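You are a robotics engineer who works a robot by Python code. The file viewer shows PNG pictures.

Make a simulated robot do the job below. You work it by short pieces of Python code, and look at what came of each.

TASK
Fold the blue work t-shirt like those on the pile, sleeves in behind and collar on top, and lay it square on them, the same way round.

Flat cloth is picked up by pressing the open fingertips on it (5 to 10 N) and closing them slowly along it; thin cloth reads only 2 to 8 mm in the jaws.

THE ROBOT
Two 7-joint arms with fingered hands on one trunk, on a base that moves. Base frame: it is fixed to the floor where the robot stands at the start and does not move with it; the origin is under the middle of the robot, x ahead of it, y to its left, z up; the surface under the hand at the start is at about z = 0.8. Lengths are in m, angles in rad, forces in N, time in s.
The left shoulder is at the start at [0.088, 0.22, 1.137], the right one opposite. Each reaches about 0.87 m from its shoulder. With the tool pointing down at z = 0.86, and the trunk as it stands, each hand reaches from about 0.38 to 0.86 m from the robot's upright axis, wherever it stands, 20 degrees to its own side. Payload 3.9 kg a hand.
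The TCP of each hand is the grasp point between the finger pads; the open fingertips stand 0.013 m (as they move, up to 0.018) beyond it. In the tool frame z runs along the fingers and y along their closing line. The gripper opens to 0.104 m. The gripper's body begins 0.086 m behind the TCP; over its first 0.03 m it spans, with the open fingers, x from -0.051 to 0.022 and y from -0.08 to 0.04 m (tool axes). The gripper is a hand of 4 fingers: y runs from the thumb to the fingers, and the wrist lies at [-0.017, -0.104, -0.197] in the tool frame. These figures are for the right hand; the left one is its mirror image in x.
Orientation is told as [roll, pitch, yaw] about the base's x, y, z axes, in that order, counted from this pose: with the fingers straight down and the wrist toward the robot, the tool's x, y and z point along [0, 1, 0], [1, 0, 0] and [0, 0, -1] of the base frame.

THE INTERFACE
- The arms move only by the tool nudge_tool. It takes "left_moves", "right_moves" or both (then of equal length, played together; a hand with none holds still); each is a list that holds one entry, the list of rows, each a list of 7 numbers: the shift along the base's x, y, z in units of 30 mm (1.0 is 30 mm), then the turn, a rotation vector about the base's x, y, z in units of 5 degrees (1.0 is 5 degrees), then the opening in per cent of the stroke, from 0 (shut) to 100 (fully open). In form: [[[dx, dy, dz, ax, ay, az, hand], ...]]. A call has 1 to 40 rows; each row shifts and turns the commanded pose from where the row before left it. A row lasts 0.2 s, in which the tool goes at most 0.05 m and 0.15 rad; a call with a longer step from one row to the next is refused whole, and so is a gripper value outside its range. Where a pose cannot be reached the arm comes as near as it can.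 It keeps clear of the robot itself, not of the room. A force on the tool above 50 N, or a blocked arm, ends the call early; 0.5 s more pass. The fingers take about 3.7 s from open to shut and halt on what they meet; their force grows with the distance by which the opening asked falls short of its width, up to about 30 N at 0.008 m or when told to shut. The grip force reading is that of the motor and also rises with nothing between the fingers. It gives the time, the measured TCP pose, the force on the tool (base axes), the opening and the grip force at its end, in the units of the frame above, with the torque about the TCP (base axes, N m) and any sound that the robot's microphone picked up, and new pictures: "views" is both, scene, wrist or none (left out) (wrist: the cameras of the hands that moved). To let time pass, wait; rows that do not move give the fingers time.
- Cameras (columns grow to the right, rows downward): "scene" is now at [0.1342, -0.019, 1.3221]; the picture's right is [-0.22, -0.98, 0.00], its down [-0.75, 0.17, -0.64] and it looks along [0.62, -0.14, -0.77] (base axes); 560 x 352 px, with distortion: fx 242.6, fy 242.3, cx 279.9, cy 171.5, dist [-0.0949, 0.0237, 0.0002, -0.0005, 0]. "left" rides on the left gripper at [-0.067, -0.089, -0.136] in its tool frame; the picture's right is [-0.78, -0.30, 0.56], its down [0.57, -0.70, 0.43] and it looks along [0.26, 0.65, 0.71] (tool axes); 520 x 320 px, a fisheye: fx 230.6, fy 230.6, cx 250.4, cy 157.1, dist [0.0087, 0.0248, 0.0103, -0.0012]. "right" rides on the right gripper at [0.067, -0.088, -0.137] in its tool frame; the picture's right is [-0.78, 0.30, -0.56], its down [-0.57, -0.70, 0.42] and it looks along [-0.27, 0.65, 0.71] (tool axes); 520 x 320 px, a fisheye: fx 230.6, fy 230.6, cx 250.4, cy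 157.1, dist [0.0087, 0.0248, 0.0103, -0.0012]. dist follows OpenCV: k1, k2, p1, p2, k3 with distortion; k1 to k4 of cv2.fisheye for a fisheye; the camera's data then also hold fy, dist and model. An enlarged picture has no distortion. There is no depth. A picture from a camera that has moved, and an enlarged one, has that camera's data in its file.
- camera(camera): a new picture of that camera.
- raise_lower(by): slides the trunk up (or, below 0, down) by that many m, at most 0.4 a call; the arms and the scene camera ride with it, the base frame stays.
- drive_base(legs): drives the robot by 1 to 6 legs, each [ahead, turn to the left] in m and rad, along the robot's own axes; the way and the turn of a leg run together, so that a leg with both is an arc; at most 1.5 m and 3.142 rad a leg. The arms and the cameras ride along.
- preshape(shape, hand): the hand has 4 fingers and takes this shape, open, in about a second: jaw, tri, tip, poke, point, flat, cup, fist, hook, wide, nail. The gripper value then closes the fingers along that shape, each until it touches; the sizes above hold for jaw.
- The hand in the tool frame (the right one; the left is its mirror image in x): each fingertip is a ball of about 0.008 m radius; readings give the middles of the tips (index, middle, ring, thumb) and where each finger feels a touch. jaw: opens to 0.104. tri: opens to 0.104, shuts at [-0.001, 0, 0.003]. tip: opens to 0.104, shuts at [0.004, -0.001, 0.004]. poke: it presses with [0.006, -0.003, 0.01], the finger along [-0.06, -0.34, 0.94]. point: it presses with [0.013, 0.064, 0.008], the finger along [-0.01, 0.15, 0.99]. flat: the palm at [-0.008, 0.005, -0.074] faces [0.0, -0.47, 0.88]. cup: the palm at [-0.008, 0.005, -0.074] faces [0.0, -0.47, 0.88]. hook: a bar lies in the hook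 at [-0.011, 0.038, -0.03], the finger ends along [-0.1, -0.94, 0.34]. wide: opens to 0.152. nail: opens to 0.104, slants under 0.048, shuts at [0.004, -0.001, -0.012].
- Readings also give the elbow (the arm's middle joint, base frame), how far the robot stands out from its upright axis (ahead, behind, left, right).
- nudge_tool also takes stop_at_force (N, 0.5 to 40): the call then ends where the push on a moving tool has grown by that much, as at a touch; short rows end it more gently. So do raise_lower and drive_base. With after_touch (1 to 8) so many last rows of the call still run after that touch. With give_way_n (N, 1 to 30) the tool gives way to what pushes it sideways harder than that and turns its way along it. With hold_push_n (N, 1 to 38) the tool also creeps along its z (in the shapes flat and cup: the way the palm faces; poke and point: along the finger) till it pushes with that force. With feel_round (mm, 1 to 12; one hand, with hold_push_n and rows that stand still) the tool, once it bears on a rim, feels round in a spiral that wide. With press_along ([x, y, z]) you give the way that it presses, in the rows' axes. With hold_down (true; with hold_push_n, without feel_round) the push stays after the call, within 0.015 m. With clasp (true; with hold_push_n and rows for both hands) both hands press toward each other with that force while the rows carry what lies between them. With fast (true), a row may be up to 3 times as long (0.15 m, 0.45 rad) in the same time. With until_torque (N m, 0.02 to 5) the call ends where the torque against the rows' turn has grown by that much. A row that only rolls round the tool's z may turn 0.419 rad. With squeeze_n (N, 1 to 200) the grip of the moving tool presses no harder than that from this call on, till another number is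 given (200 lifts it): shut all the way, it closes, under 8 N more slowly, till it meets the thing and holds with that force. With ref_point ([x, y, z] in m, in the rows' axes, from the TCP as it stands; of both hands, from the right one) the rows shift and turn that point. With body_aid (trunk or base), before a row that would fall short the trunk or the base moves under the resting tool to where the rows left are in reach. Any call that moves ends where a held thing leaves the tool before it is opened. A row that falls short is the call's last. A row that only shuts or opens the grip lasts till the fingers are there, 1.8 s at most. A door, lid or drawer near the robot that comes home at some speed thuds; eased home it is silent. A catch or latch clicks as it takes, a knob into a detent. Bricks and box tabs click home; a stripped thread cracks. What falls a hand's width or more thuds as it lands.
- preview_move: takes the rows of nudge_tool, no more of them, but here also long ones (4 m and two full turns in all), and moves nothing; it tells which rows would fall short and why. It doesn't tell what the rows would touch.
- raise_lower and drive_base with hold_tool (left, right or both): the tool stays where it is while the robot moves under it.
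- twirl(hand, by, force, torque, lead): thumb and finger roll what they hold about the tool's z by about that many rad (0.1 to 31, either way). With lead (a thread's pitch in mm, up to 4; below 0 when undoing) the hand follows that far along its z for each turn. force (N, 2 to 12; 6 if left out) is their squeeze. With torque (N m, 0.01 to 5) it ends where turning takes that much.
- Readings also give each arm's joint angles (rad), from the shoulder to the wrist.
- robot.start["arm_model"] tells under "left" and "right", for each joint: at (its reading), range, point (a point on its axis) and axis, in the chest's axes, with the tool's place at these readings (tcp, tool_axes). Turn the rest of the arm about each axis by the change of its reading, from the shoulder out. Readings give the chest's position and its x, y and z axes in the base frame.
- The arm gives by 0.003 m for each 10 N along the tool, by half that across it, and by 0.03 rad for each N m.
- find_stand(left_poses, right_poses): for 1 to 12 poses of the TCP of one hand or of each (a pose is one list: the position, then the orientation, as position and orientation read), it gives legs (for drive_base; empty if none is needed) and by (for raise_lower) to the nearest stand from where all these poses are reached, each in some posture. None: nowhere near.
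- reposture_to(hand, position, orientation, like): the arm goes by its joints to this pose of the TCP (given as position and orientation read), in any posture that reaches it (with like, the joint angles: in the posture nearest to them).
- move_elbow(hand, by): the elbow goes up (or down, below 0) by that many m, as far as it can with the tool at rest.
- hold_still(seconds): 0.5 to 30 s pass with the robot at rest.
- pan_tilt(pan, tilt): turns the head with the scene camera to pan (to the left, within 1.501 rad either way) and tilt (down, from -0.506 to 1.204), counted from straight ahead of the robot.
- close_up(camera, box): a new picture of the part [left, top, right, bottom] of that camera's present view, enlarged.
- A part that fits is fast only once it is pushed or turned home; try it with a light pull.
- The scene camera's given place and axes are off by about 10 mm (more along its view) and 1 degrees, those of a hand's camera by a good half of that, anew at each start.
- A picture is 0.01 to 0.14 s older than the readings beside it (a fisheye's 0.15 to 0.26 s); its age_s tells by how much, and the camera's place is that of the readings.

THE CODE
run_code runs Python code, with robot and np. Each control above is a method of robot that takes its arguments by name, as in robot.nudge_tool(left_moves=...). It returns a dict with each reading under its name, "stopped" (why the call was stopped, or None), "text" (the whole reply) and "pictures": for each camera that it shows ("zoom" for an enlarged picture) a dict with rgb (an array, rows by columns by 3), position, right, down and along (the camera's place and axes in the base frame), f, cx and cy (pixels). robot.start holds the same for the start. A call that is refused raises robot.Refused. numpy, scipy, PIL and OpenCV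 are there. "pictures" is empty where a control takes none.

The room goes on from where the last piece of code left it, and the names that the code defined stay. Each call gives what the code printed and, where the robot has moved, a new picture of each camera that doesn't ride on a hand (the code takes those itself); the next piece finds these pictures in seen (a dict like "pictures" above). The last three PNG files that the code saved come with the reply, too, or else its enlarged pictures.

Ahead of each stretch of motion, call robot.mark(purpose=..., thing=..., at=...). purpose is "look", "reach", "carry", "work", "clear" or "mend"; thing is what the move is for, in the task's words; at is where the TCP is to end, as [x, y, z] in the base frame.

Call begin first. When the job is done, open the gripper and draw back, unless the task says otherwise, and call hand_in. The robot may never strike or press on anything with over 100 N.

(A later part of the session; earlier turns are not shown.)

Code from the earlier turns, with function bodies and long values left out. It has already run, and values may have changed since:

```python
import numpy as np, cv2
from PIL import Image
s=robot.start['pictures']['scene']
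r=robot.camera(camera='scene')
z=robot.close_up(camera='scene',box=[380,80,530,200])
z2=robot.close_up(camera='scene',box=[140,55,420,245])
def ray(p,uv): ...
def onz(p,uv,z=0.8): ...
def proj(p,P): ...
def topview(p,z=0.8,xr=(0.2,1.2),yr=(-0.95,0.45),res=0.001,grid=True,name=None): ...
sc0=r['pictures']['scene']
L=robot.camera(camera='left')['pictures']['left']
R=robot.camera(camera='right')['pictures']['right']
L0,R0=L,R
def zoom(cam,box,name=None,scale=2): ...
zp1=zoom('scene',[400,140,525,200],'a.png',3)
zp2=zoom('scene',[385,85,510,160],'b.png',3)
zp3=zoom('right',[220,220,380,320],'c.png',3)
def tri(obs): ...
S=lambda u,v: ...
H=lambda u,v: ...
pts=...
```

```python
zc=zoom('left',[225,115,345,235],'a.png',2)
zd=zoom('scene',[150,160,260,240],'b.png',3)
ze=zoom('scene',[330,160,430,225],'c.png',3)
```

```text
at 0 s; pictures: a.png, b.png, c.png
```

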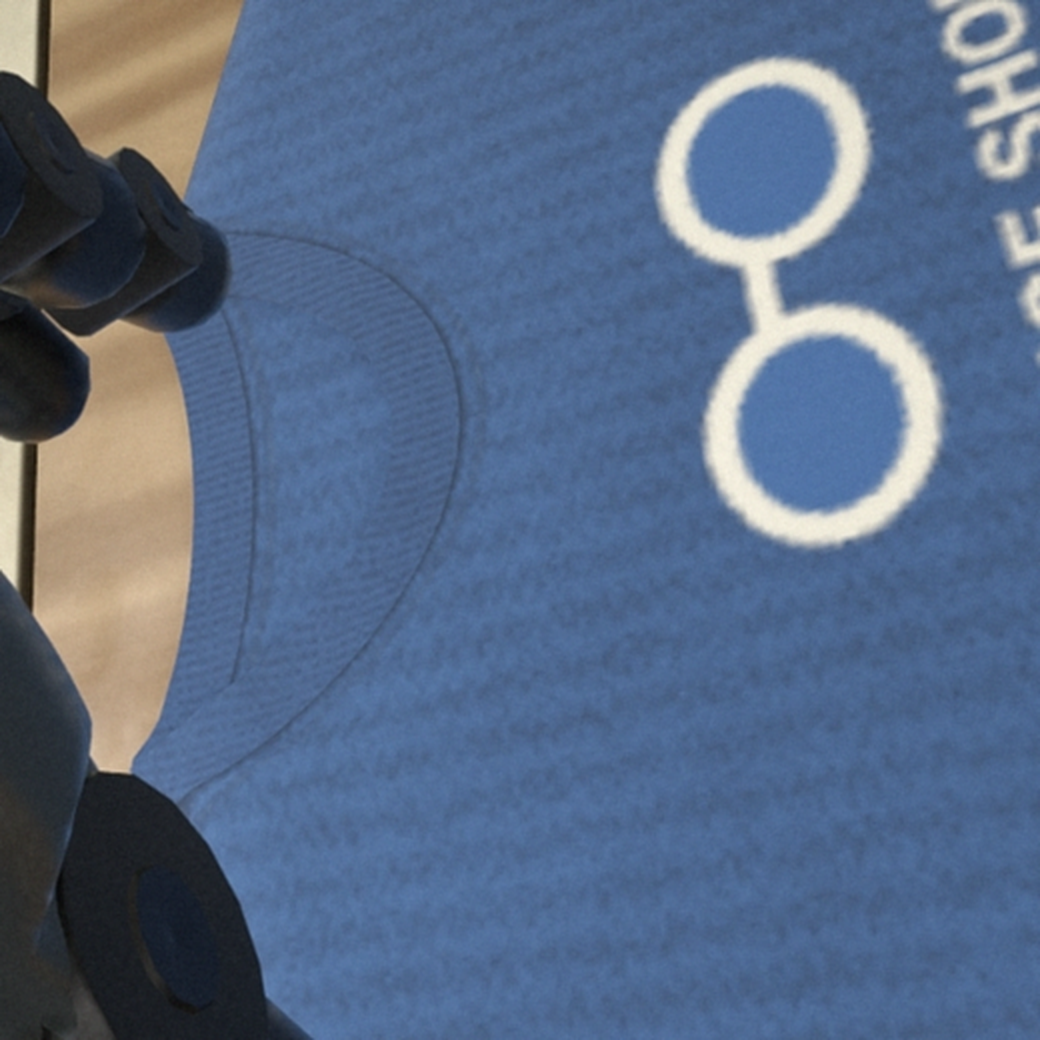

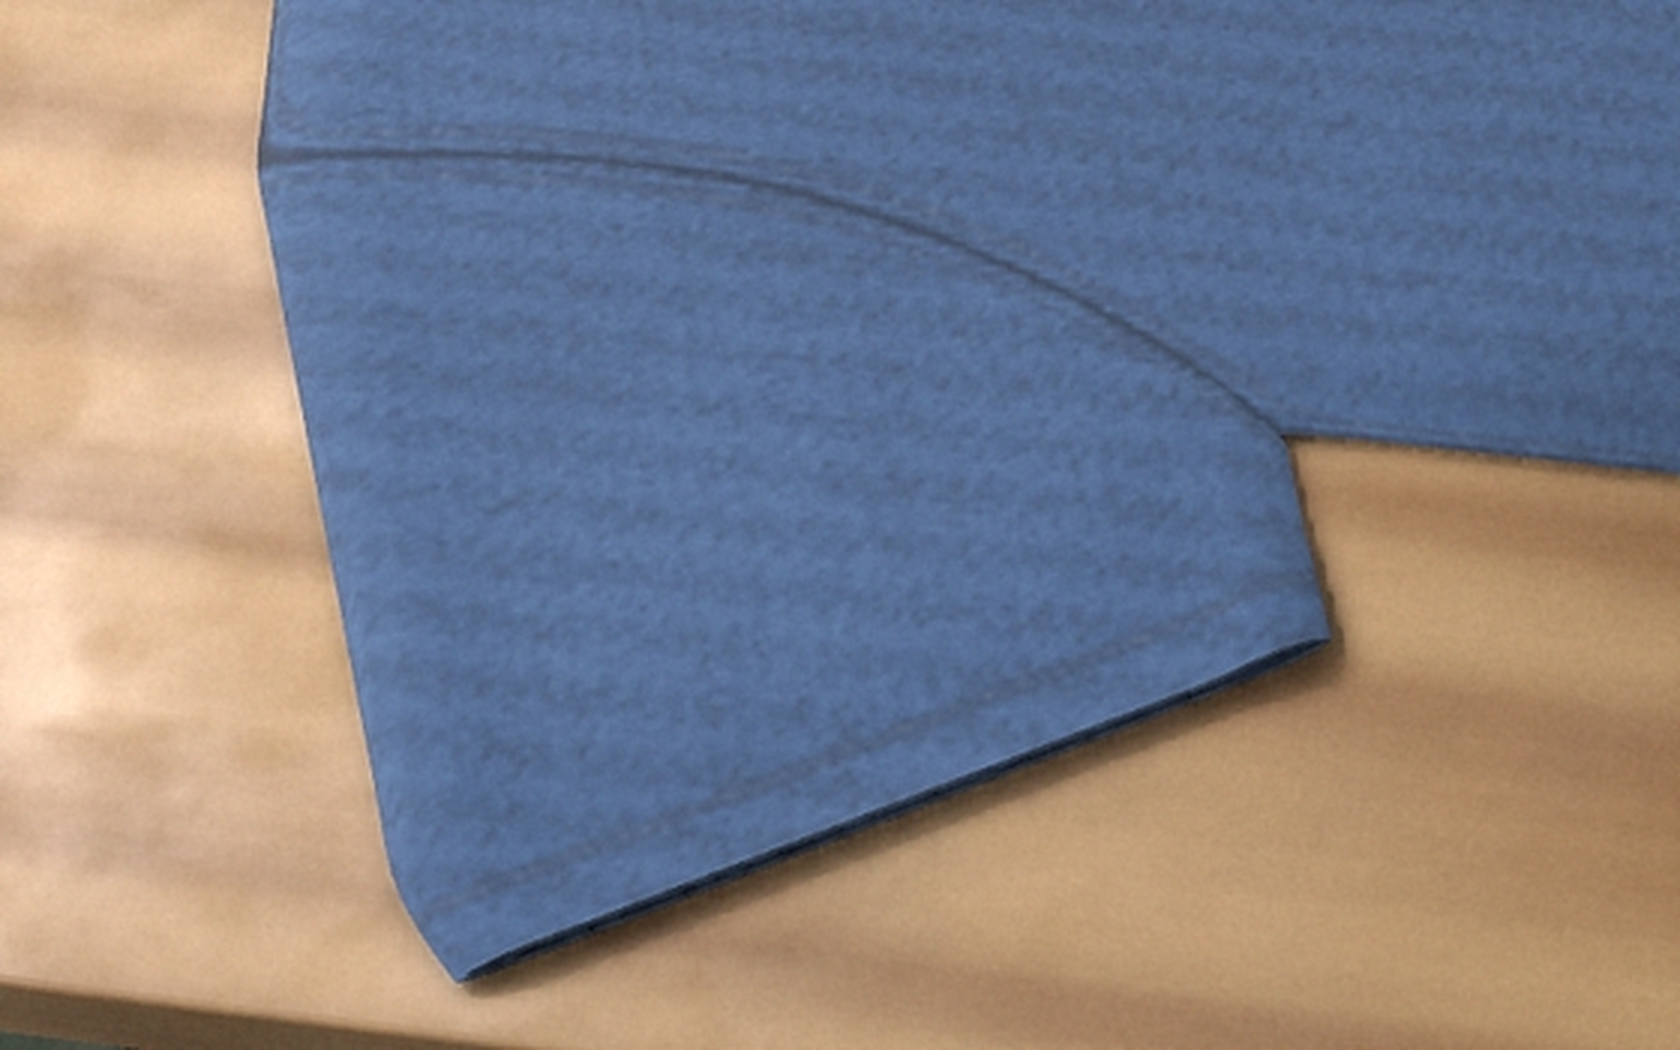

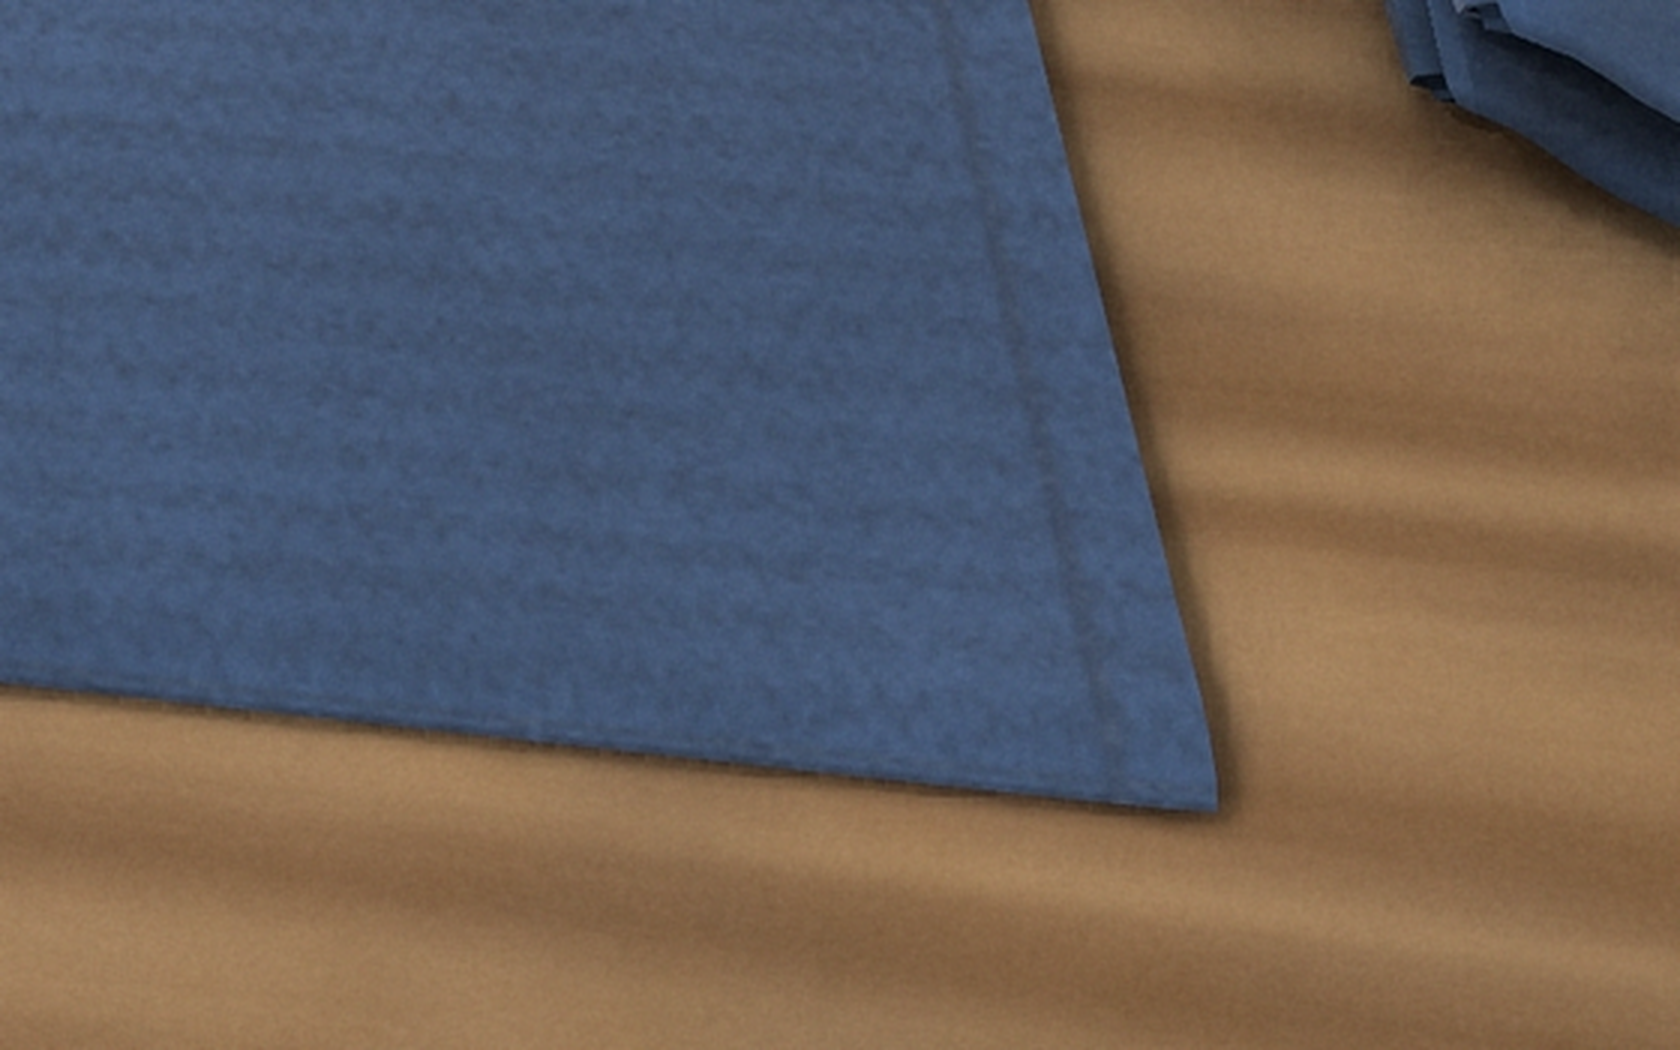

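```python
from scipy.spatial.transform import Rotation as Rot
from scipy.optimize import least_squares
R0M=np.array([[0,1,0],[1,0,0],[0,0,-1.]]).T
def toolR(o): return Rot.from_euler('xyz',o).as_matrix()@R0M
st=robot.start
def tips(st,h): return np.array(st[h+'_position'])+np.array(st[h+'_fingertips'])@toolR(st[h+'_orientation']).T
for h in('left','right'): print(h,proj(sc0,tips(st,h))*3+1)
zl=zoom('scene',[155,60,215,125],'a.png',2)
zr=zoom('scene',[360,20,440,85],'b.png',2)
for p,h,n in((zl,'left','a.png'),(zr,'right','b.png')):
    im=cv2.resize(p['rgb'],None,fx=2,fy=2,interpolation=cv2.INTER_CUBIC)
    im=np.clip(im*1.8,0,255).astype(np.uint8)
    for P in tips(st,h):
        uv=proj(p,P)[0]*2+.5; d=(P-p['position'])@p['along']
        cv2.circle(im,(int(uv[0]),int(uv[1])),int(2*p['f']*0.008/d),(255,0,0),1); print(h,uv)
    Image.fromarray(im).save(n)
```

```text
left [[589.44293207 243.27005979]
 [559.19873354 247.54261424]
 [524.85069262 247.66170726]
 [569.07618201 336.93657011]]
right [[1123.23691189  133.26023086]
 [1152.68011281  132.26902145]
 [1185.54692833  125.38244666]
 [1242.82176215  220.20569477]]
left [683.20670117 237.333631  ]
left [577.08422615 249.84487784]
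left [455.09416514 247.01774926]
left [618.41347575 562.95009901]
right [288.1240302  285.10104551]
right [387.28369974 277.97796763]
right [499.85905298 249.68976604]
right [683.11506014 565.01144838]
at 0 s; pictures: a.png, b.png
```

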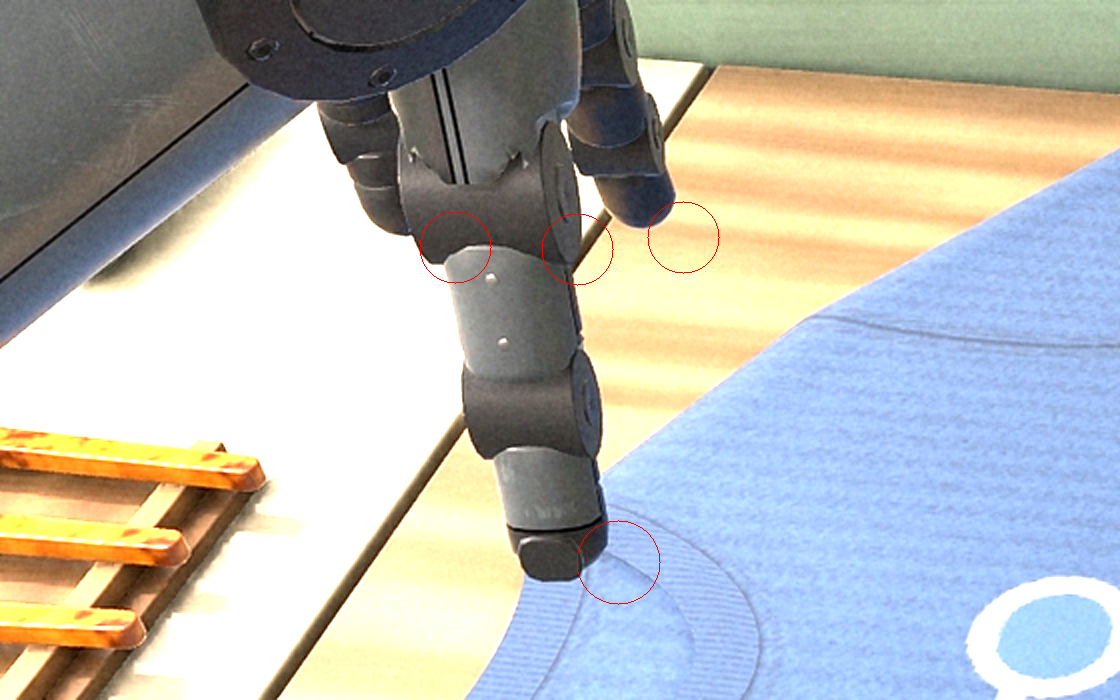

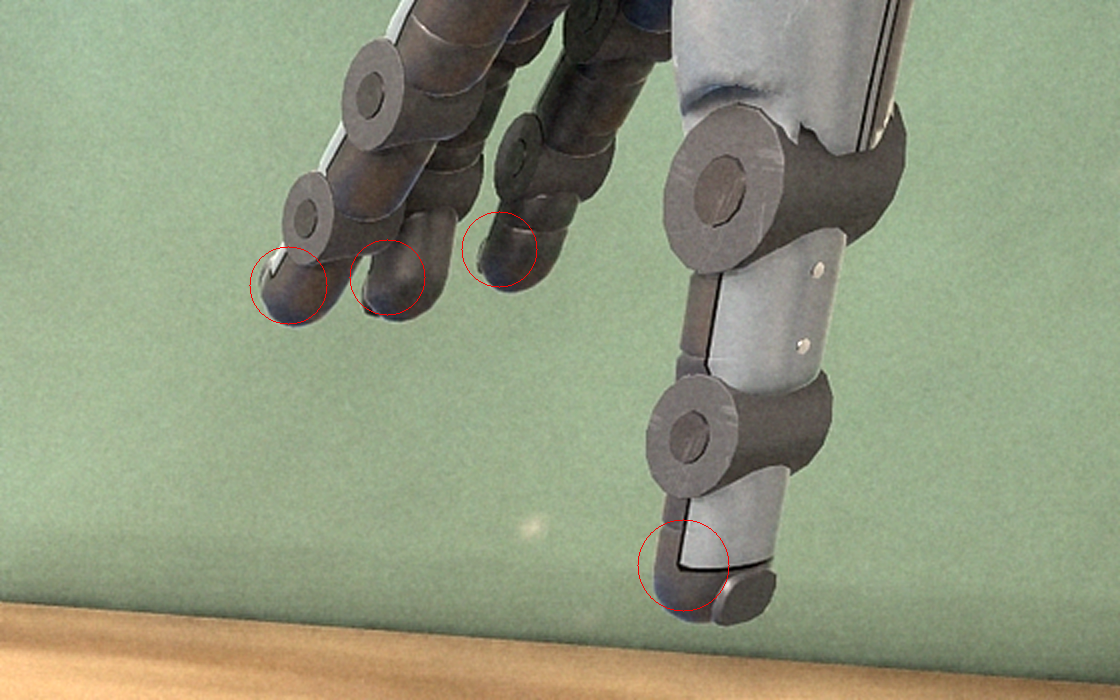

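```python
def corr(p,c):
    M=np.stack([p['right'],p['down'],p['along']],1)
    M2=M@Rot.from_rotvec(c[3:]).as_matrix()
    q=dict(p);q['position']=p['position']+M@c[:3];q['right'],q['down'],q['along']=M2.T
    return q
Z2=lambda u,v:((u+.5)/2-.5,(v+.5)/2-.5)
Z3=lambda u,v:((u+.5)/3-.5,(v+.5)/3-.5)
zs=z2['pictures']['zoom']
# obs: (cam, pic, uv, sigma px)
flat={'armpit near':[('s',zd,Z3(1281,435)),('l',L0,H(998,675)),('r',R0,H(72,373))],
'cuff near low':[('s',zd,Z3(1329,638)),('l',L0,H(1042,744)),('r',R0,H(30,424))],
'cuff near up':[('s',zd,Z3(461,981))],
'shoulder near':[('s',zd,Z3(259,160)),('r',R0,H(33,165))],
'cuff far low':[('s',zs,(270,54)),('l',L0,H(831,111)),('r',R0,H(535,184))],
'cuff far up':[('s',zs,(219,31)),('l',L0,H(714,123)),('r',R0,H(518,104))],
'armpit far':[('s',zs,(259,66)),('l',L0,H(829,143)),('r',R0,H(501,184))],
'shoulder far':[('s',zl,Z2(815,316)),('l',L0,H(651,246)),('r',R0,H(382,73))],
'neck near':[('s',zs,(65,154)),('r',R0,H(139,90)),('l',zc,Z2(133,762))],
'neck far':[('r',R0,H(267,61))],
'ring near':[('s',zs,(181,150)),('l',zc,Z2(823,425)),('r',R0,H(241,199))],
'ring far':[('s',zs,(194,122)),('l',zc,Z2(763,161)),('r',R0,H(312,176))],
'hem near':[('s',ze,Z3(1217,811))],
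'hem far':[('s',zs,(456,81)),('l',L0,H(1186,4))],
}
free={'pile ring L':[('s',zp2,Z3(688,618)),('r',zp3,Z3(648,640))],
'pile ring R':[('s',zp2,Z3(980,640)),('r',zp3,Z3(800,805))],
'pile neck L':[('s',zp1,Z3(600,617)),('r',zp3,Z3(208,1226))],
'pile low neck L':[('s',zp1,Z3(546,677)),('r',zp3,Z3(155,1213))],
'pile far R':[('s',zp2,Z3(1125,315)),('r',zp3,Z3(1092,605))],
'table far R':[('s',zp2,Z3(1457,129)),('r',zp3,Z3(1380,610))],
'table far L':[('s',zl,Z2(716,66)),('l',L0,H(580,195)),('r',R0,H(444,21))],
}
tl=tips(st,'left');tr=tips(st,'right')
known=[(tl[0],zl,Z2(640,192)),(tl[2],zl,Z2(396,198)),(tl[3],zl,Z2(562,537)),(tr[0],zr,Z2(298,289)),(tr[1],zr,Z2(402,283)),(tr[2],zr,Z2(516,255)),(tr[3],zr,Z2(704,577))]
names=list(flat)+list(free)
def unpack(x):
    C={'s':x[0:6],'l':x[6:12],'r':x[12:18]};z=x[18];P={};i=19
    for k in flat: P[k]=np.r_[x[i:i+2],z];i+=2
    for k in free: P[k]=x[i:i+3];i+=3
    return C,P
def res(x):
    C,P=unpack(x);o=[]
    for k,ob in {**flat,**free}.items():
        for c,p,uv in ob: o+=list((proj(corr(p,C[c]),P[k])[0]-uv)/p['f']/0.003)
    for X,p,uv in known: o+=list((proj(corr(p,C['s']),X)[0]-uv)/p['f']/0.009)
    o+=list(C['s']/[.007,.007,.012,.012,.012,.012])+list(C['l']/[.005,.005,.007,.01,.01,.01])+list(C['r']/[.005,.005,.007,.01,.01,.01])
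    o+=[(P['table far R'][2]-x[18]+0.005)/0.002,(P['table far L'][2]-x[18]+0.005)/0.002,(x[18]-0.805)/0.01]
    return np.array(o)
x0=list(np.zeros(18))+[0.805]
for k,ob in flat.items(): x0+=list(onz(ob[0][1],ob[0][2],0.805)[0,:2])
for k,ob in free.items(): x0+=list(onz(ob[0][1],ob[0][2],0.82)[0])
sol=least_squares(res,x0,loss='soft_l1');C,P=unpack(sol.x)
print({k:v.round(4) for k,v in C.items()},sol.x[18],np.abs(sol.fun).max(),np.std(sol.fun))
d=P['table far L']-P['table far R'];TH=np.arctan2(d[1],d[0])-np.pi/2;print('table',np.degrees(TH))
nv=np.array([np.cos(TH),np.sin(TH),0]);lv=np.array([-np.sin(TH),np.cos(TH),0]);TM=np.stack([nv,lv,[0,0,1]])
T=lambda X:np.array(X)@TM.T
B=lambda X:np.array(X)@TM
for k in P: print(k,T(P[k]).round(3))
sc=lambda p:corr(p,C['s'])
zt=P['pile ring L'][2]
for k,p,uv in(('neckL',zp1,Z3(600,617)),('neckR',zp1,Z3(1284,666)),('shL',zp1,Z3(270,425)),('shR',zp1,Z3(1529,520)),('farL',zp2,Z3(172,245)),('farR',zp2,Z3(1130,312))):
    print('pile',k,T(onz(sc(p),uv,zt))[0].round(3))
print('table near',T(onz(sc(sc0),[S(276,681),S(1000,780),S(1660,845)],sol.x[18]-.005)).round(3))
print('feet',T(onz(sc(sc0),[S(600,850),S(1312,928)],0.0)).round(3))
print('base front',onz(sc(sc0),[S(700,1045),S(880,992)],0.25).round(3))
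```

```text
{'s': array([ 0.0046, -0.002 ,  0.0143,  0.0014,  0.0051, -0.0159]), 'l': array([-0.0066, -0.0002, -0.0148,  0.0089, -0.0026,  0.002 ]), 'r': array([ 0.0029,  0.    , -0.0021, -0.0225, -0.0092, -0.0111])} 0.8010050175664505 2.2531374408150926 0.5796792731710284
table -19.11446728398417
armpit near [0.478 0.164 0.801]
cuff near low [0.432 0.144 0.801]
cuff near up [0.346 0.279 0.801]
shoulder near [0.519 0.394 0.801]
cuff far low [1.036 0.147 0.801]
cuff far up [1.122 0.284 0.801]
armpit far [0.985 0.164 0.801]
shoulder far [0.949 0.39  0.801]
neck near [0.653 0.454 0.801]
neck far [0.811 0.454 0.801]
ring near [0.691 0.256 0.801]
ring far [0.771 0.255 0.801]
hem near [ 0.479 -0.256  0.801]
hem far [ 0.983 -0.262  0.801]
pile ring L [ 0.769 -0.411  0.844]
pile ring R [ 0.777 -0.488  0.839]
pile neck L [ 0.585 -0.386  0.824]
pile low neck L [ 0.582 -0.384  0.804]
pile far R [ 0.938 -0.585  0.837]
table far R [ 1.135 -0.8    0.796]
table far L [1.135 0.5   0.796]
pile neckL [ 0.567 -0.37   0.844]
pile neckR [ 0.572 -0.51   0.844]
pile shL [ 0.615 -0.313  0.844]
pile shR [ 0.623 -0.585  0.844]
pile farL [ 0.925 -0.311  0.844]
pile farR [ 0.93  -0.581  0.844]
table near [[ 0.337  0.495  0.796]
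 [ 0.338 -0.077  0.796]
 [ 0.337 -0.565  0.796]]
feet [[ 0.425  0.456  0.   ]
 [ 0.434 -0.759  0.   ]]
base front [[ 0.214  0.119  0.25 ]
 [ 0.226 -0.11   0.25 ]]
at 0 s; pictures: none, as the robot has not moved
```

```python
AM=robot.start['arm_model']
def fk(h,q):
    m=AM[h];Rm=np.eye(3);t=np.zeros(3);pts=[]
    for i in range(7):
        p=np.array(m['point'][i]);pts.append(Rm@p+t)
        Ri=Rot.from_rotvec(np.array(m['axis'][i])/np.linalg.norm(m['axis'][i])*(q[i]-m['at'][i])).as_matrix()
        t=Rm@(p-Ri@p)+t;Rm=Rm@Ri
    return Rm@np.array(m['tcp'])+t,Rm@np.array(m['tool_axes']).T,np.array(pts)
def Rof(yaw,tilt=0,roll=0): # degrees; tilt>0: fingers point forward
    return Rot.from_euler('xyz',[roll,-tilt,yaw],degrees=True).as_matrix()@R0M
def ik(h,pos,Rt,base=(0,0,0),dz=0,q0=None,n=6):
    Rb=Rot.from_euler('z',base[2],degrees=True).as_matrix()
    p=Rb.T@(np.array(pos)-[base[0],base[1],1.1264+dz]);Rl=Rb.T@Rt
    rg=np.array(AM[h]['range']);mid=rg.mean(1);hw=(rg[:,1]-rg[:,0])/2
    def f(q):
        a,b,_=fk(h,q)
        return np.r_[(a-p)*100,Rot.from_matrix(b@Rl.T).as_rotvec()*30,0.15*((q-mid)/hw)**3]
    best=None;rs=np.random.RandomState(0)
    for k in range(n):
        s=np.array(q0 if q0 is not None else AM[h]['at']) if k==0 else mid+hw*rs.uniform(-.7,.7,7)
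        o=least_squares(f,np.clip(s,rg[:,0]+1e-3,rg[:,1]-1e-3),bounds=(rg[:,0],rg[:,1]),max_nfev=60)
        if best is None or o.cost<best.cost-1e-4: best=o
    q=best.x
    return q,np.linalg.norm(best.fun[:6]),np.min(hw-np.abs(q-mid)),fk(h,q)[2]
np.set_printoptions(precision=3,suppress=True,linewidth=160)
for dz in(0,0.15,0.25):
  for hd in (0,-20):
    for h,p in(('left',(0.755,-0.10,0.815)),('right',(0.53,-0.10,0.815))):
        q,e,m,pt=ik(h,p,Rof(-90),(0,0,hd),dz,n=2);print(dz,hd,h,q,round(e,2),round(m,2),pt[3],pt[5])
```

```text
0 0 left [ 1.4    0.026 -0.834  0.362  1.592 -1.084 -1.168] 6.76 0.33 [ 0.362  0.131 -0.038] [ 0.692  0.026 -0.106]
0 0 right [ 1.733  0.591 -1.921  1.752  1.624 -1.589  2.995] 0.0 0.01 [ 0.373 -0.259  0.074] [ 0.513  0.004 -0.115]
0 -20 left [ 1.28   0.381 -0.711  0.363  1.589 -1.224 -1.2  ] 0.45 0.33 [ 0.374  0.241 -0.043] [ 0.718  0.268 -0.114]
0 -20 right [ 1.671  0.099 -1.743  1.317  1.484 -1.708  2.756] 0.01 0.25 [ 0.367 -0.127  0.018] [ 0.481  0.18  -0.115]
0.15 0 left [ 1.199 -0.019 -0.927  0.362  1.591 -0.861 -1.27 ] 10.4 0.33 [ 0.344  0.135 -0.098] [ 0.654  0.033 -0.233]
0.15 0 right [ 0.435 -0.124 -0.543  1.117 -0.391 -1.91   2.157] 0.0 0.1 [ 0.21  -0.161 -0.25 ] [ 0.513  0.004 -0.265]
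0.15 -20 left [ 1.079  0.31  -0.738  0.361  1.591 -0.973 -1.324] 4.24 0.33 [ 0.353  0.238 -0.107] [ 0.675  0.261 -0.25 ]
0.15 -20 right [ 1.159 -0.173 -1.633  0.804  0.935 -1.664  2.58 ] 0.0 0.23 [ 0.311 -0.098 -0.13 ] [ 0.481  0.18  -0.265]
0.25 0 left [ 1.073 -0.041 -0.986  0.363  1.591 -0.712 -1.331] 14.21 0.33 [ 0.328  0.138 -0.132] [ 0.619  0.039 -0.306]
0.25 0 right [ 0.595 -0.028 -0.909  0.77   0.065 -1.66   2.449] 0.0 0.35 [ 0.246 -0.174 -0.231] [ 0.513  0.004 -0.365]
0.25 -20 left [ 0.956  0.265 -0.757  0.361  1.591 -0.803 -1.397] 8.21 0.33 [ 0.335  0.235 -0.142] [ 0.635  0.253 -0.327]
0.25 -20 right [ 1.095 -0.401 -2.184  0.402  1.364 -1.311  2.552] 2.57 0.0 [ 0.263 -0.056 -0.154] [ 0.463  0.158 -0.35 ]
at 0 s; pictures: none, as the robot has not moved
```

```python
thd=np.degrees(TH)
def pose(pt,yaw,tilt=0):
    return list(B(pt))+list(Rot.from_euler('xyz',[0,-tilt,yaw+thd],degrees=True).as_euler('xyz'))
tests={'pile':([pose((0.91,-0.335,0.87),0)],[pose((0.91,-0.565,0.87),0)]),
'mid':([pose((0.73,0.10,0.815),-90)],[pose((0.50,0.10,0.815),-90)]),
'farfold':([pose((0.95,0.39,0.815),0)],[pose((0.95,-0.22,0.815),0)]),
'toofar':([pose((1.1,0.1,0.815),0)],[pose((1.1,-0.22,0.815),0)]),
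}
for k,(a,b) in tests.items():
    try:
        o=robot.find_stand(left_poses=a,right_poses=b);print(k,o['text'])
        x=y=h=0
        for s_,t_ in o['legs'] or []:
            if abs(t_)<1e-6: x+=s_*np.cos(h);y+=s_*np.sin(h)
            else: x+=s_/t_*(np.sin(h+t_)-np.sin(h));y+=-s_/t_*(np.cos(h+t_)-np.cos(h))
            h+=t_
        print(T([x,y,0]),np.degrees(h)-thd)
    except Exception as e: print(k,e)
```

```text
pile legs: [[0.0, -0.927], [0.375, 0.0], [0.0, 0.403]]
by: 0.0
[ 0.311 -0.21   0.   ] -10.90852118087097
mid legs: [[0.0, -0.321], [0.2372, 0.0], [0.0, 0.321]]
by: 0.0
[0.237 0.003 0.   ] 19.11446728398417
farfold legs: [[0.3, 0.0], [0.0, -0.262]]
by: 0.0
[0.283 0.098 0.   ] 4.102973051556599
toofar legs: [[0.0, -0.644], [0.375, 0.0], [0.0, 0.382]]
by: -0.1
[ 0.357 -0.115  0.   ] 4.102973051556599
at 0 s; pictures: scene
```

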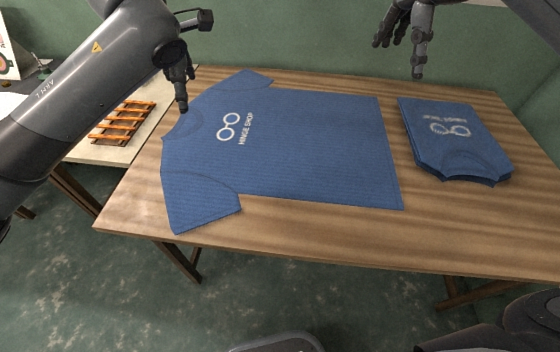

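```python
import time
def feas(h,p,Rt,base,dz,q0=None):
    q,e,m,pt=ik(h,p,Rt,base,dz,q0=q0,n=1);return q,e,m,pt
qR=[0.6,0,-0.9,1.0,0,-1.7,2.3];qL=[1.2,.4,-.7,.8,1.5,-1.2,-1.2]
t0=time.time()
# all in the table frame
for rho,cn,cl in((0,0.55,0.10),(19,0.62,0.11),(28,0.65,0.09)):
    e1=np.array([np.cos(np.radians(rho)),np.sin(np.radians(rho)),0]);c=np.array([cn,cl,0.815])
    for base in((0,0,19),(0,0,0),(0.1,0.035,19),(0.12,0.0,0),(0.15,0.05,-15),(0.12,-0.1,0),(0.15,-0.2,10)):
        out=[]
        for dz in(-0.05,0.05,0.15):
            a=feas('left',c+0.112*e1,Rof(rho-90),base,dz,qL);b=feas('right',c-0.112*e1,Rof(rho-90),base,dz,qR)
            out.append('L %.1f/%.2f R %.1f/%.2f'%(a[1],a[2],b[1],b[2]))
        print(rho,base,out)
for base in((0.12,-0.2,-10),(0.12,-0.3,0),(0.15,-0.3,-10),(0.15,-0.3,0),(0.15,-0.4,0),(0.18,-0.2,-20),(0.18,-0.25,-5),(0.2,-0.15,-10)):
    out=[]
    for dz,z in((-0.05,0.86),(0.05,0.86)):
        a=feas('left',(0.905,-0.338,z),Rof(0),base,dz);b=feas('right',(0.905,-0.562,z),Rof(0),base,dz)
        out.append('L %.1f/%.2f R %.1f/%.2f'%(a[1],a[2],b[1],b[2]))
    print(base,out)
print(time.time()-t0)
```

```text
0 (0, 0, 19) ['L 2.1/0.33 R 12.0/0.00', 'L 3.7/0.33 R 6.7/0.00', 'L 6.5/0.32 R 0.8/0.00']
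0 (0, 0, 0) ['L 0.0/0.69 R 0.0/0.00', 'L 0.0/0.75 R 3.4/0.00', 'L 0.7/0.33 R 0.0/0.00']
0 (0.1, 0.035, 19) ['L 0.0/0.78 R 10.1/0.00', 'L 0.0/0.66 R 5.7/0.00', 'L 0.0/0.43 R 1.0/0.00']
0 (0.12, 0.0, 0) ['L 0.0/0.68 R 0.0/0.00', 'L 0.0/0.80 R 7.3/0.00', 'L 0.0/0.98 R 3.0/0.00']
0 (0.15, 0.05, -15) ['L 0.0/0.35 R 7.6/0.00', 'L 0.0/0.47 R 4.3/0.00', 'L 0.0/0.69 R 1.0/0.00']
0 (0.12, -0.1, 0) ['L 0.0/0.72 R 0.6/0.00', 'L 0.0/0.84 R 7.7/0.00', 'L 0.0/0.88 R 4.3/0.00']
0 (0.15, -0.2, 10) ['L 0.0/0.65 R 4.7/0.00', 'L 0.0/0.72 R 10.2/0.00', 'L 0.0/0.77 R 9.1/0.00']
19 (0, 0, 19) ['L 4.4/0.33 R 4.9/0.00', 'L 6.0/0.33 R 0.0/0.00', 'L 8.8/0.33 R 0.0/0.08']
19 (0, 0, 0) ['L 0.0/0.76 R 5.8/0.00', 'L 0.1/0.34 R 0.0/0.20', 'L 2.9/0.33 R 0.0/0.29']
19 (0.1, 0.035, 19) ['L 0.0/0.75 R 5.5/0.00', 'L 0.0/0.61 R 0.5/0.00', 'L 1.1/0.33 R 0.0/0.06']
19 (0.12, 0.0, 0) ['L 0.0/0.82 R 7.7/0.00', 'L 0.0/0.95 R 2.8/0.00', 'L 0.0/1.04 R 0.0/0.01']
19 (0.15, 0.05, -15) ['L 0.0/0.46 R 5.8/0.00', 'L 0.0/0.58 R 1.2/0.00', 'L 0.0/0.80 R 0.0/0.08']
19 (0.12, -0.1, 0) ['L 0.0/0.82 R 1.4/0.00', 'L 0.0/0.89 R 0.0/0.00', 'L 0.0/0.94 R 0.0/0.04']
19 (0.15, -0.2, 10) ['L 0.0/0.70 R 0.0/0.01', 'L 0.0/0.77 R 0.2/0.00', 'L 0.0/0.80 R 2.9/0.00']
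28 (0, 0, 19) ['L 5.0/0.33 R 0.2/0.00', 'L 6.7/0.33 R 0.0/0.04', 'L 9.4/0.33 R 0.0/0.20']
28 (0, 0, 0) ['L 0.0/0.73 R 1.3/0.00', 'L 0.6/0.33 R 0.0/0.00', 'L 3.5/0.33 R 0.0/0.28']
28 (0.1, 0.035, 19) ['L 0.0/0.70 R 1.9/0.00', 'L 0.0/0.56 R 0.0/0.02', 'L 1.7/0.32 R 0.0/0.18']
28 (0.12, 0.0, 0) ['L 0.0/0.85 R 4.2/0.00', 'L 0.0/0.99 R 0.0/0.00', 'L 0.0/1.02 R 0.0/0.12']
28 (0.15, 0.05, -15) ['L 0.0/0.49 R 3.1/0.00', 'L 0.0/0.61 R 0.0/0.02', 'L 0.0/0.83 R 0.0/0.18']
28 (0.12, -0.1, 0) ['L 0.0/0.84 R 0.0/0.14', 'L 0.0/0.96 R 0.0/0.07', 'L 0.0/1.00 R 0.0/0.23']
28 (0.15, -0.2, 10) ['L 0.0/0.77 R 0.0/0.10', 'L 0.0/0.84 R 0.0/0.05', 'L 0.0/0.84 R 0.0/0.01']
(0.12, -0.2, -10) ['L 0.0/0.48 R 0.4/0.33', 'L 0.9/0.33 R 1.5/0.33']
(0.12, -0.3, 0) ['L 0.0/0.54 R 0.0/0.98', 'L 0.7/0.33 R 0.0/0.92']
(0.15, -0.3, -10) ['L 0.0/0.75 R 0.0/1.00', 'L 0.0/0.88 R 0.0/0.84']
(0.15, -0.3, 0) ['L 0.0/0.72 R 0.0/0.94', 'L 0.0/0.58 R 0.0/1.10']
(0.15, -0.4, 0) ['L 0.0/0.88 R 0.0/0.95', 'L 0.0/0.85 R 0.0/1.04']
(0.18, -0.2, -20) ['L 0.0/0.62 R 0.0/0.74', 'L 0.0/0.76 R 0.0/0.46']
(0.18, -0.25, -5) ['L 0.0/0.77 R 0.0/0.94', 'L 0.0/0.70 R 0.0/1.12']
(0.2, -0.15, -10) ['L 0.0/0.69 R 0.0/0.95', 'L 0.0/0.56 R 0.0/1.02']
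23.436702489852905
at 0 s; pictures: none, as the robot has not moved
```

```python
from scipy.spatial.transform import Slerp
from scipy.interpolate import PchipInterpolator
last=robot.start
def cur(h): return np.array(last[h+'_position']),toolR(last[h+'_orientation'])
def rows_via(h,way,opening):
    p,Rm=cur(h);o=[]
    for P_,R_ in way:
        o.append([float(v) for v in np.r_[(np.array(P_)-p)/0.03,np.degrees(Rot.from_matrix(R_@Rm.T).as_rotvec())/5,opening]]);p,Rm=np.array(P_),R_
    return [o]
def strip(rho,cn,cl):
    a=np.radians(rho+thd);return B([cn,cl,0]),np.array([np.cos(a),np.sin(a),0]),np.array([-np.sin(a),np.cos(a),0]),rho+thd
ZT=0.797
for rho,cn,cl,dz in((19,0.62,0.11,0.25),(19,0.63,0.11,0.2),(24,0.635,0.115,0.25)):
    c,e1,e2,yw=strip(rho,cn,cl);W={}
    for h,s_,l0 in(('left',0.292,0.39),('right',-0.324,-0.226)):
        W[h]=[(B([0.595,l0,0.815]),Rof(thd)),(B([0.595,l0,1.0]),Rof(thd,10))]
        for a,hh,tl_ in((-0.13,0.53,25),(0,0.38,25),(0.15,0.24,25),(0.0,0.09,20),(-0.10,0.02,15)):
            W[h].append((c+a*e1+s_*e2+[0,0,ZT+hh-dz],Rof(yw,tl_)))
    o=robot.preview_move(left_moves=rows_via('left',W['left'],0),right_moves=rows_via('right',W['right'],0));print(rho,dz,o['text'])
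```

```text
19 0.25 every row is in reach
left fingertips at the last pose, as now bent (base frame): [[0.58, 0.181, 0.58], [0.581, 0.204, 0.579], [0.58, 0.228, 0.583], [0.465, 0.193, 0.551]]
right fingertips at the last pose, as now bent (base frame): [[0.579, -0.411, 0.58], [0.58, -0.434, 0.579], [0.578, -0.458, 0.582], [0.463, -0.423, 0.551]]
19 0.2 every row is in reach
left fingertips at the last pose, as now bent (base frame): [[0.59, 0.178, 0.63], [0.591, 0.201, 0.629], [0.59, 0.225, 0.633], [0.474, 0.19, 0.601]]
right fingertips at the last pose, as now bent (base frame): [[0.588, -0.414, 0.63], [0.589, -0.437, 0.629], [0.587, -0.461, 0.632], [0.473, -0.426, 0.601]]
24 0.25 every row is in reach
left fingertips at the last pose, as now bent (base frame): [[0.572, 0.176, 0.58], [0.571, 0.199, 0.579], [0.568, 0.223, 0.583], [0.456, 0.178, 0.551]]
right fingertips at the last pose, as now bent (base frame): [[0.622, -0.414, 0.58], [0.625, -0.436, 0.579], [0.625, -0.461, 0.582], [0.508, -0.435, 0.551]]
at 0 s; pictures: scene
```

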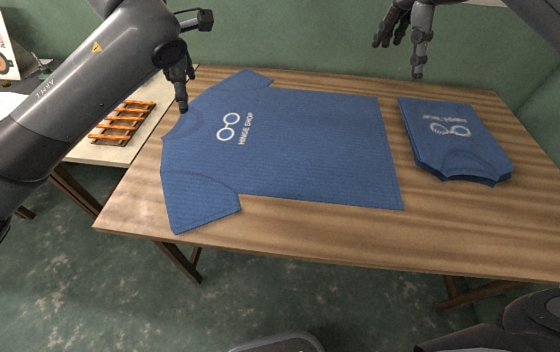

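```python
def inrob(base,dz,p,yaw,tilt=0):
    Rb=Rot.from_euler('z',base[2],degrees=True).as_matrix()
    return (Rb.T@(np.array(p)-[base[0],base[1],dz]),Rof(yaw-base[2],tilt))
def short(t): return ' | '.join(l for l in t.split('\n') if 'fingertips' not in l)[:420]
for rho,cn,cl in((24,0.635,0.115),):
  e1=np.array([np.cos(np.radians(rho)),np.sin(np.radians(rho)),0]);c=np.array([cn,cl,0.815])
  for base in((0.16,-0.22,-5),(0.18,-0.17,-10),(0.15,-0.25,5),(0.08,0,0),(0.12,-0.08,-15)):
    for dz in(0.05,0.15):
      for sk in(0,15):
        W={}
        for h,s_,k in(('left',1,0),('right',-1,sk)):
            p=c+s_*0.112*e1
            W[h]=[inrob(base,dz,p+[0,0,0.1],rho-90+k),inrob(base,dz,p,rho-90+k),inrob(base,dz,p+[0,0,0.2],rho-90+k)]
            if base[1]<-0.1:
                W[h]+=[inrob(base,dz,[0.6+s_*0.112*.707,-0.2+s_*0.112*.707,1.2],-45+k),inrob(base,dz,[0.56,-0.45+s_*0.112,1.2],k),inrob(base,dz,[0.905,-0.45+s_*0.112,0.87],k)]
        o=robot.preview_move(left_moves=rows_via('left',W['left'],0),right_moves=rows_via('right',W['right'],0));print(base,dz,sk,short(o['text']))
```

```text
(0.16, -0.22, -5) 0.05 0 left hand would fall short: row 5, 6 (row 5: the arm would meet the other arm; short by 0.089 m and 0.279 rad; another posture of the arm reaches the last pose; with body_aid the robot looks for a place from which the rows are in reach) | right hand would fall short: row 1, 2, 3, 4, 5, 6 (row 1: the arm would meet the robot's body; short by 0.118 m and 0.175 rad; another posture of the arm reaches the last pose; with
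(0.16, -0.22, -5) 0.05 15 left hand would fall short: row 5, 6 (row 5: the arm would meet the other arm; short by 0.116 m and 0.367 rad; another posture of the arm reaches the last pose; with body_aid the robot looks for a place from which the rows are in reach) | right hand would fall short: row 1, 2, 3, 4, 5, 6 (row 1: the arm would meet the robot's body; short by 0.095 m and 0.105 rad; another posture of the arm reaches the last pose; with
(0.16, -0.22, -5) 0.15 0 left hand would fall short: row 5, 6 (row 5: the arm would meet the other arm; short by 0.164 m and 0.506 rad; the last pose is in reach with the trunk moved by -0.05 m; with body_aid the robot looks for a place from which the rows are in reach) | right hand would fall short: row 1, 2, 3, 4, 5, 6 (row 1: the arm would meet the robot's body; short by 0.13 m and 0.192 rad; another posture of the arm reaches the last po
(0.16, -0.22, -5) 0.15 15 left hand would fall short: row 5, 6 (row 5: the arm would meet the other arm; short by 0.178 m and 0.559 rad; the last pose is in reach with the trunk moved by -0.05 m; with body_aid the robot looks for a place from which the rows are in reach) | right hand would fall short: row 1, 2, 3, 4, 5, 6 (row 1: the arm would meet the robot's body; short by 0.107 m and 0.122 rad; another posture of the arm reaches the last p
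(0.18, -0.17, -10) 0.05 0 left hand would fall short: row 5, 6 (row 5: the arm would meet the other arm; short by 0.132 m and 0.401 rad; another posture of the arm reaches the last pose; with body_aid the robot looks for a place from which the rows are in reach) | right hand would fall short: row 1, 2, 3, 4, 5, 6 (row 1: joint 4, 6 at its end (1 is at the shoulder); short by 0.53 m and 0.733 rad; another posture of the arm reaches the last po
(0.18, -0.17, -10) 0.05 15 left hand would fall short: row 5, 6 (row 5: the arm would meet the other arm; short by 0.145 m and 0.454 rad; another posture of the arm reaches the last pose; with body_aid the robot looks for a place from which the rows are in reach) | right hand would fall short: row 1, 2, 3, 4, 5, 6 (row 1: joint 4, 6 at its end (1 is at the shoulder); short by 0.53 m and 0.524 rad; another posture of the arm reaches the last po
(0.18, -0.17, -10) 0.15 0 left hand would fall short: row 5, 6 (row 5: the arm would meet the other arm; short by 0.191 m and 0.611 rad; the last pose is in reach with the trunk moved by -0.05 m; with body_aid the robot looks for a place from which the rows are in reach) | right hand would fall short: row 1, 2, 3, 4, 5, 6 (row 1: joint 4, 6 at its end (1 is at the shoulder); short by 0.581 m and 0.75 rad; another posture of the arm reaches th
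(0.18, -0.17, -10) 0.15 15 left hand would fall short: row 5, 6 (row 5: the arm would meet the other arm; short by 0.142 m and 0.436 rad; the last pose is in reach with the trunk moved by -0.05 m; with body_aid the robot looks for a place from which the rows are in reach) | right hand would fall short: row 1, 2, 3, 4, 5, 6 (row 1: joint 4, 6 at its end (1 is at the shoulder); short by 0.58 m and 0.559 rad; the last pose is in reach with the tr
(0.15, -0.25, 5) 0.05 0 left hand would fall short: row 5, 6 (row 5: the arm would meet the other arm; short by 0.129 m and 0.401 rad; no clear posture reaches the last pose from here; it does with the base 0.1 m ahead and 0.0 to the left; with body_aid the robot looks for a place from which the rows are in reach) | right hand would fall short: row 1, 2, 3, 4, 5, 6 (row 1: the arm would meet the robot's body; short by 0.096 m and 0.175 rad;
(0.15, -0.25, 5) 0.05 15 left hand would fall short: row 5, 6 (row 5: the arm would meet the other arm; short by 0.139 m and 0.436 rad; no clear posture reaches the last pose from here; it does with the base 0.1 m ahead and 0.0 to the left; with body_aid the robot looks for a place from which the rows are in reach) | right hand would fall short: row 1, 2, 3, 4, 5, 6 (row 1: the arm would meet the robot's body; short by 0.072 m and 0.105 rad;
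(0.15, -0.25, 5) 0.15 0 left hand would fall short: row 5, 6 (row 5: the arm would meet the other arm; short by 0.178 m and 0.559 rad; no clear posture reaches the last pose from here; it does with the base 0.1 m ahead and 0.0 to the left and the trunk moved by -0.15; with body_aid the robot looks for a place from which the rows are in reach) | right hand would fall short: row 1, 2, 3, 4, 5, 6 (row 1: the arm would meet the robot's body; sh
(0.15, -0.25, 5) 0.15 15 left hand would fall short: row 5, 6 (row 5: the arm would meet the other arm; short by 0.181 m and 0.576 rad; no clear posture reaches the last pose from here; it does with the base 0.1 m ahead and 0.0 to the left and the trunk moved by -0.15; with body_aid the robot looks for a place from which the rows are in reach) | right hand would fall short: row 1, 2, 3, 4, 5, 6 (row 1: the arm would meet the robot's body; sh
(0.08, 0, 0) 0.05 0 every row is in reach
(0.08, 0, 0) 0.05 15 every row is in reach
(0.08, 0, 0) 0.15 0 every row is in reach
(0.08, 0, 0) 0.15 15 every row is in reach
(0.12, -0.08, -15) 0.05 0 right hand would fall short: row 1, 2, 3 (row 1: the arm would meet the robot's body; short by 0.038 m and 0.052 rad; no clear posture reaches the last pose from here; it does with the tool turned by [0.524, -0.052, 0.0] rad about the base axes; with body_aid the robot looks for a place from which the rows are in reach)
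(0.12, -0.08, -15) 0.05 15 right hand would fall short: row 1, 2, 3 (row 1: the arm would meet the robot's body; short by 0.013 m and 0.017 rad; no clear posture reaches the last pose from here; it does with the tool turned by [0.524, 0.087, 0.0] rad about the base axes; with body_aid the robot looks for a place from which the rows are in reach)
(0.12, -0.08, -15) 0.15 0 right hand would fall short: row 1, 2, 3 (row 1: the arm would meet the robot's body; short by 0.05 m and 0.07 rad; no clear posture reaches the last pose from here; with body_aid the robot looks for a place from which the rows are in reach)
(0.12, -0.08, -15) 0.15 15 right hand would fall short: row 1, 2, 3 (row 1: the arm would meet the robot's body; short by 0.025 m and 0.017 rad; no clear posture reaches the last pose from here; with body_aid the robot looks for a place from which the rows are in reach)
at 0 s; pictures: scene
```

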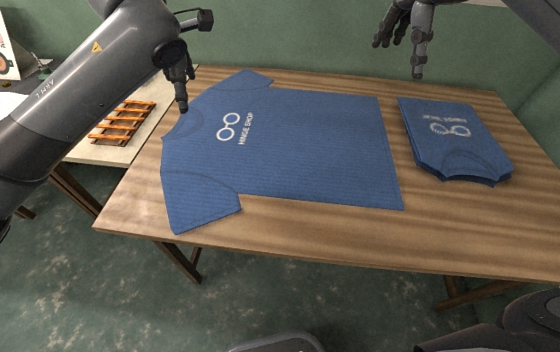

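```python
def path_rows(h,way,n,op,ts=None,ease=True):
    """smooth rows through the waypoints; op: number or (start,end)"""
    p0,Rm0=cur(h);Ps=np.array([p0]+[w[0] for w in way]);Rs=Rot.from_matrix([Rm0]+[w[1] for w in way])
    if ts is None:
        d=np.r_[0,np.cumsum(np.linalg.norm(np.diff(Ps,axis=0),axis=1)+1e-4)];ts=d/d[-1]
    u=np.linspace(0,1,n+1)
    if ease:
        v=np.minimum(1,np.minimum(np.arange(n)+.7,n-np.arange(n)-.3)/min(3.5,n/2));u=np.r_[0,np.cumsum(v)]/v.sum()
    u=np.clip(u,0,1)
    Pp=PchipInterpolator(ts,Ps)(u) if len(Ps)>2 else Ps[0]+u[:,None]*(Ps[1]-Ps[0]);Rr=Slerp(ts,Rs)(u)
    ops=np.full(n,op) if np.isscalar(op) else np.linspace(op[0],op[1],n+1)[1:]
    return [[[float(v) for v in np.r_[(Pp[i+1]-Pp[i])/0.03,np.degrees((Rr[i+1]*Rr[i].inv()).as_rotvec())/5,ops[i]]] for i in range(n)]]
def brief(o):
    print('t',o['time_s'],'stopped',o['stopped'])
    for h in('left','right'):
        print(h,'pos',np.array(o[h+'_position']).round(4),'T',T(o[h+'_position']).round(4),'ori',np.degrees(o[h+'_orientation']).round(1),'F',o[h+'_ft_force'],'open',o[h+'_opening'],'gf',o[h+'_gripper_force'])
    for l in o['text'].split('\n'):
        if any(w in l for w in('touch','short','sound','heard','mean','push','slip','left the')): print('  >',l)
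def go(WL=None,WR=None,n=10,op=0,ts=None,views='none',**kw):
    global last
    a={}
    opl,opr=(op['l'],op['r']) if isinstance(op,dict) else (op,op)
    if WL: a['left_moves']=path_rows('left',WL,n,opl,ts)
    if WR: a['right_moves']=path_rows('right',WR,n,opr,ts)
    last=robot.nudge_tool(**a,views=views,**kw);brief(last);return last
def save(p,name,k=2.5):
    im=Image.fromarray(p['rgb']);im.resize((int(im.width*k),int(im.height*k)),Image.LANCZOS).save(name)
def mark_pts(p,Ps,name,k=2.5):
    im=cv2.resize(p['rgb'],None,fx=k,fy=k,interpolation=cv2.INTER_CUBIC)
    for uv in proj(p,Ps): cv2.circle(im,(int((uv[0]+.5)*k),int((uv[1]+.5)*k)),5,(255,0,0),1)
    Image.fromarray(im).save(name)
gl=B([0.595,0.39,0]);gr=B([0.595,-0.226,0])
robot.mark(purpose='reach',thing='blue work t-shirt, near fold line at shoulder and hem',at=[float(v) for v in gl+[0,0,0.815]])
o=go([(gl+[0,0,0.845],Rof(thd,1.5))],[(gr+[0,0,0.845],Rof(thd,1.5))],n=13,op=(100,62),views='both')
print(o['text'])
for h,c_ in(('left','l'),('right','r')):
    tp=tips(o,h);print(T(tp));tp[:,2]=0.801
    mark_pts(corr(o['pictures'][h],C[c_]),tp,h+'.png')
```

```text
t 3.1 stopped None
left pos [0.69  0.174 0.845] T [0.595 0.39  0.845] ori [  0.1  -1.4 -19.1] F [-0.1, -0.3, 0.0] open 0.0657 gf 0.0
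right pos [ 0.488 -0.408  0.845] T [ 0.594 -0.226  0.845] ori [ -0.1  -1.3 -19.2] F [0.1, 0.0, 0.1] open 0.067 gf 0.1
time_s: 3.1
left_position: [0.6902, 0.1736, 0.8447]
left_orientation: [0.002, -0.024, -0.333]
left_ft_force: [-0.1, -0.3, 0.0]
left_torque: [0.03, -0.01, 0.01]
left_opening: 0.0657
left_gripper_force: 0.0
left_shape: jaw
left_fingertips: [[-0.0099, 0.0391, 0.0041], [0.0112, 0.0398, 0.0039], [0.0328, 0.0397, -0.0004], [-0.0005, -0.0407, 0.0027]]
left_joint angles: [0.764, 0.794, -0.738, 1.593, 0.803, -1.063, 0.457]
left_elbow: [0.283, 0.3867, 0.9999]
right_position: [0.4876, -0.4077, 0.8451]
right_orientation: [-0.002, -0.023, -0.335]
right_ft_force: [0.1, 0.0, 0.1]
right_torque: [-0.01, 0.02, 0.0]
right_opening: 0.067
right_gripper_force: 0.1
right_shape: jaw
right_fingertips: [[0.0099, 0.0401, 0.004], [-0.0108, 0.0401, 0.0052], [-0.0334, 0.0404, 0.0005], [0.0002, -0.0404, 0.0027]]
right_joint angles: [-0.257, 1.14, -0.002, 2.229, 0.564, -1.192, 0.941]
right_elbow: [0.045, -0.4861, 1.0049]
left joints allow a turn about the tool's z of: [1.396, -2.094]
right joints allow a turn about the tool's z of: [1.047, -3.84]
trunk travel left (down, up): [-0.579, 0.361]
robot x, y, heading: [-0.0017, -0.0036, -0.003]
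stands out: [0.76, 0.24, 0.47, 0.56]
chest position: [0.0, 0.0001, 1.1267]
chest axes: [[1.0, 0.0, -0.0001], [0.0, 1.0, 0.0], [0.0001, 0.0, 1.0]]
head pan, tilt: [-0.222, 0.881]
[[0.634 0.38  0.842]
 [0.635 0.401 0.842]
 [0.635 0.423 0.846]
 [0.555 0.39  0.841]]
[[ 0.634 -0.216  0.842]
 [ 0.634 -0.236  0.841]
 [ 0.635 -0.259  0.846]
 [ 0.554 -0.225  0.841]]
at 3 s; pictures: scene, left.png, right.png
```

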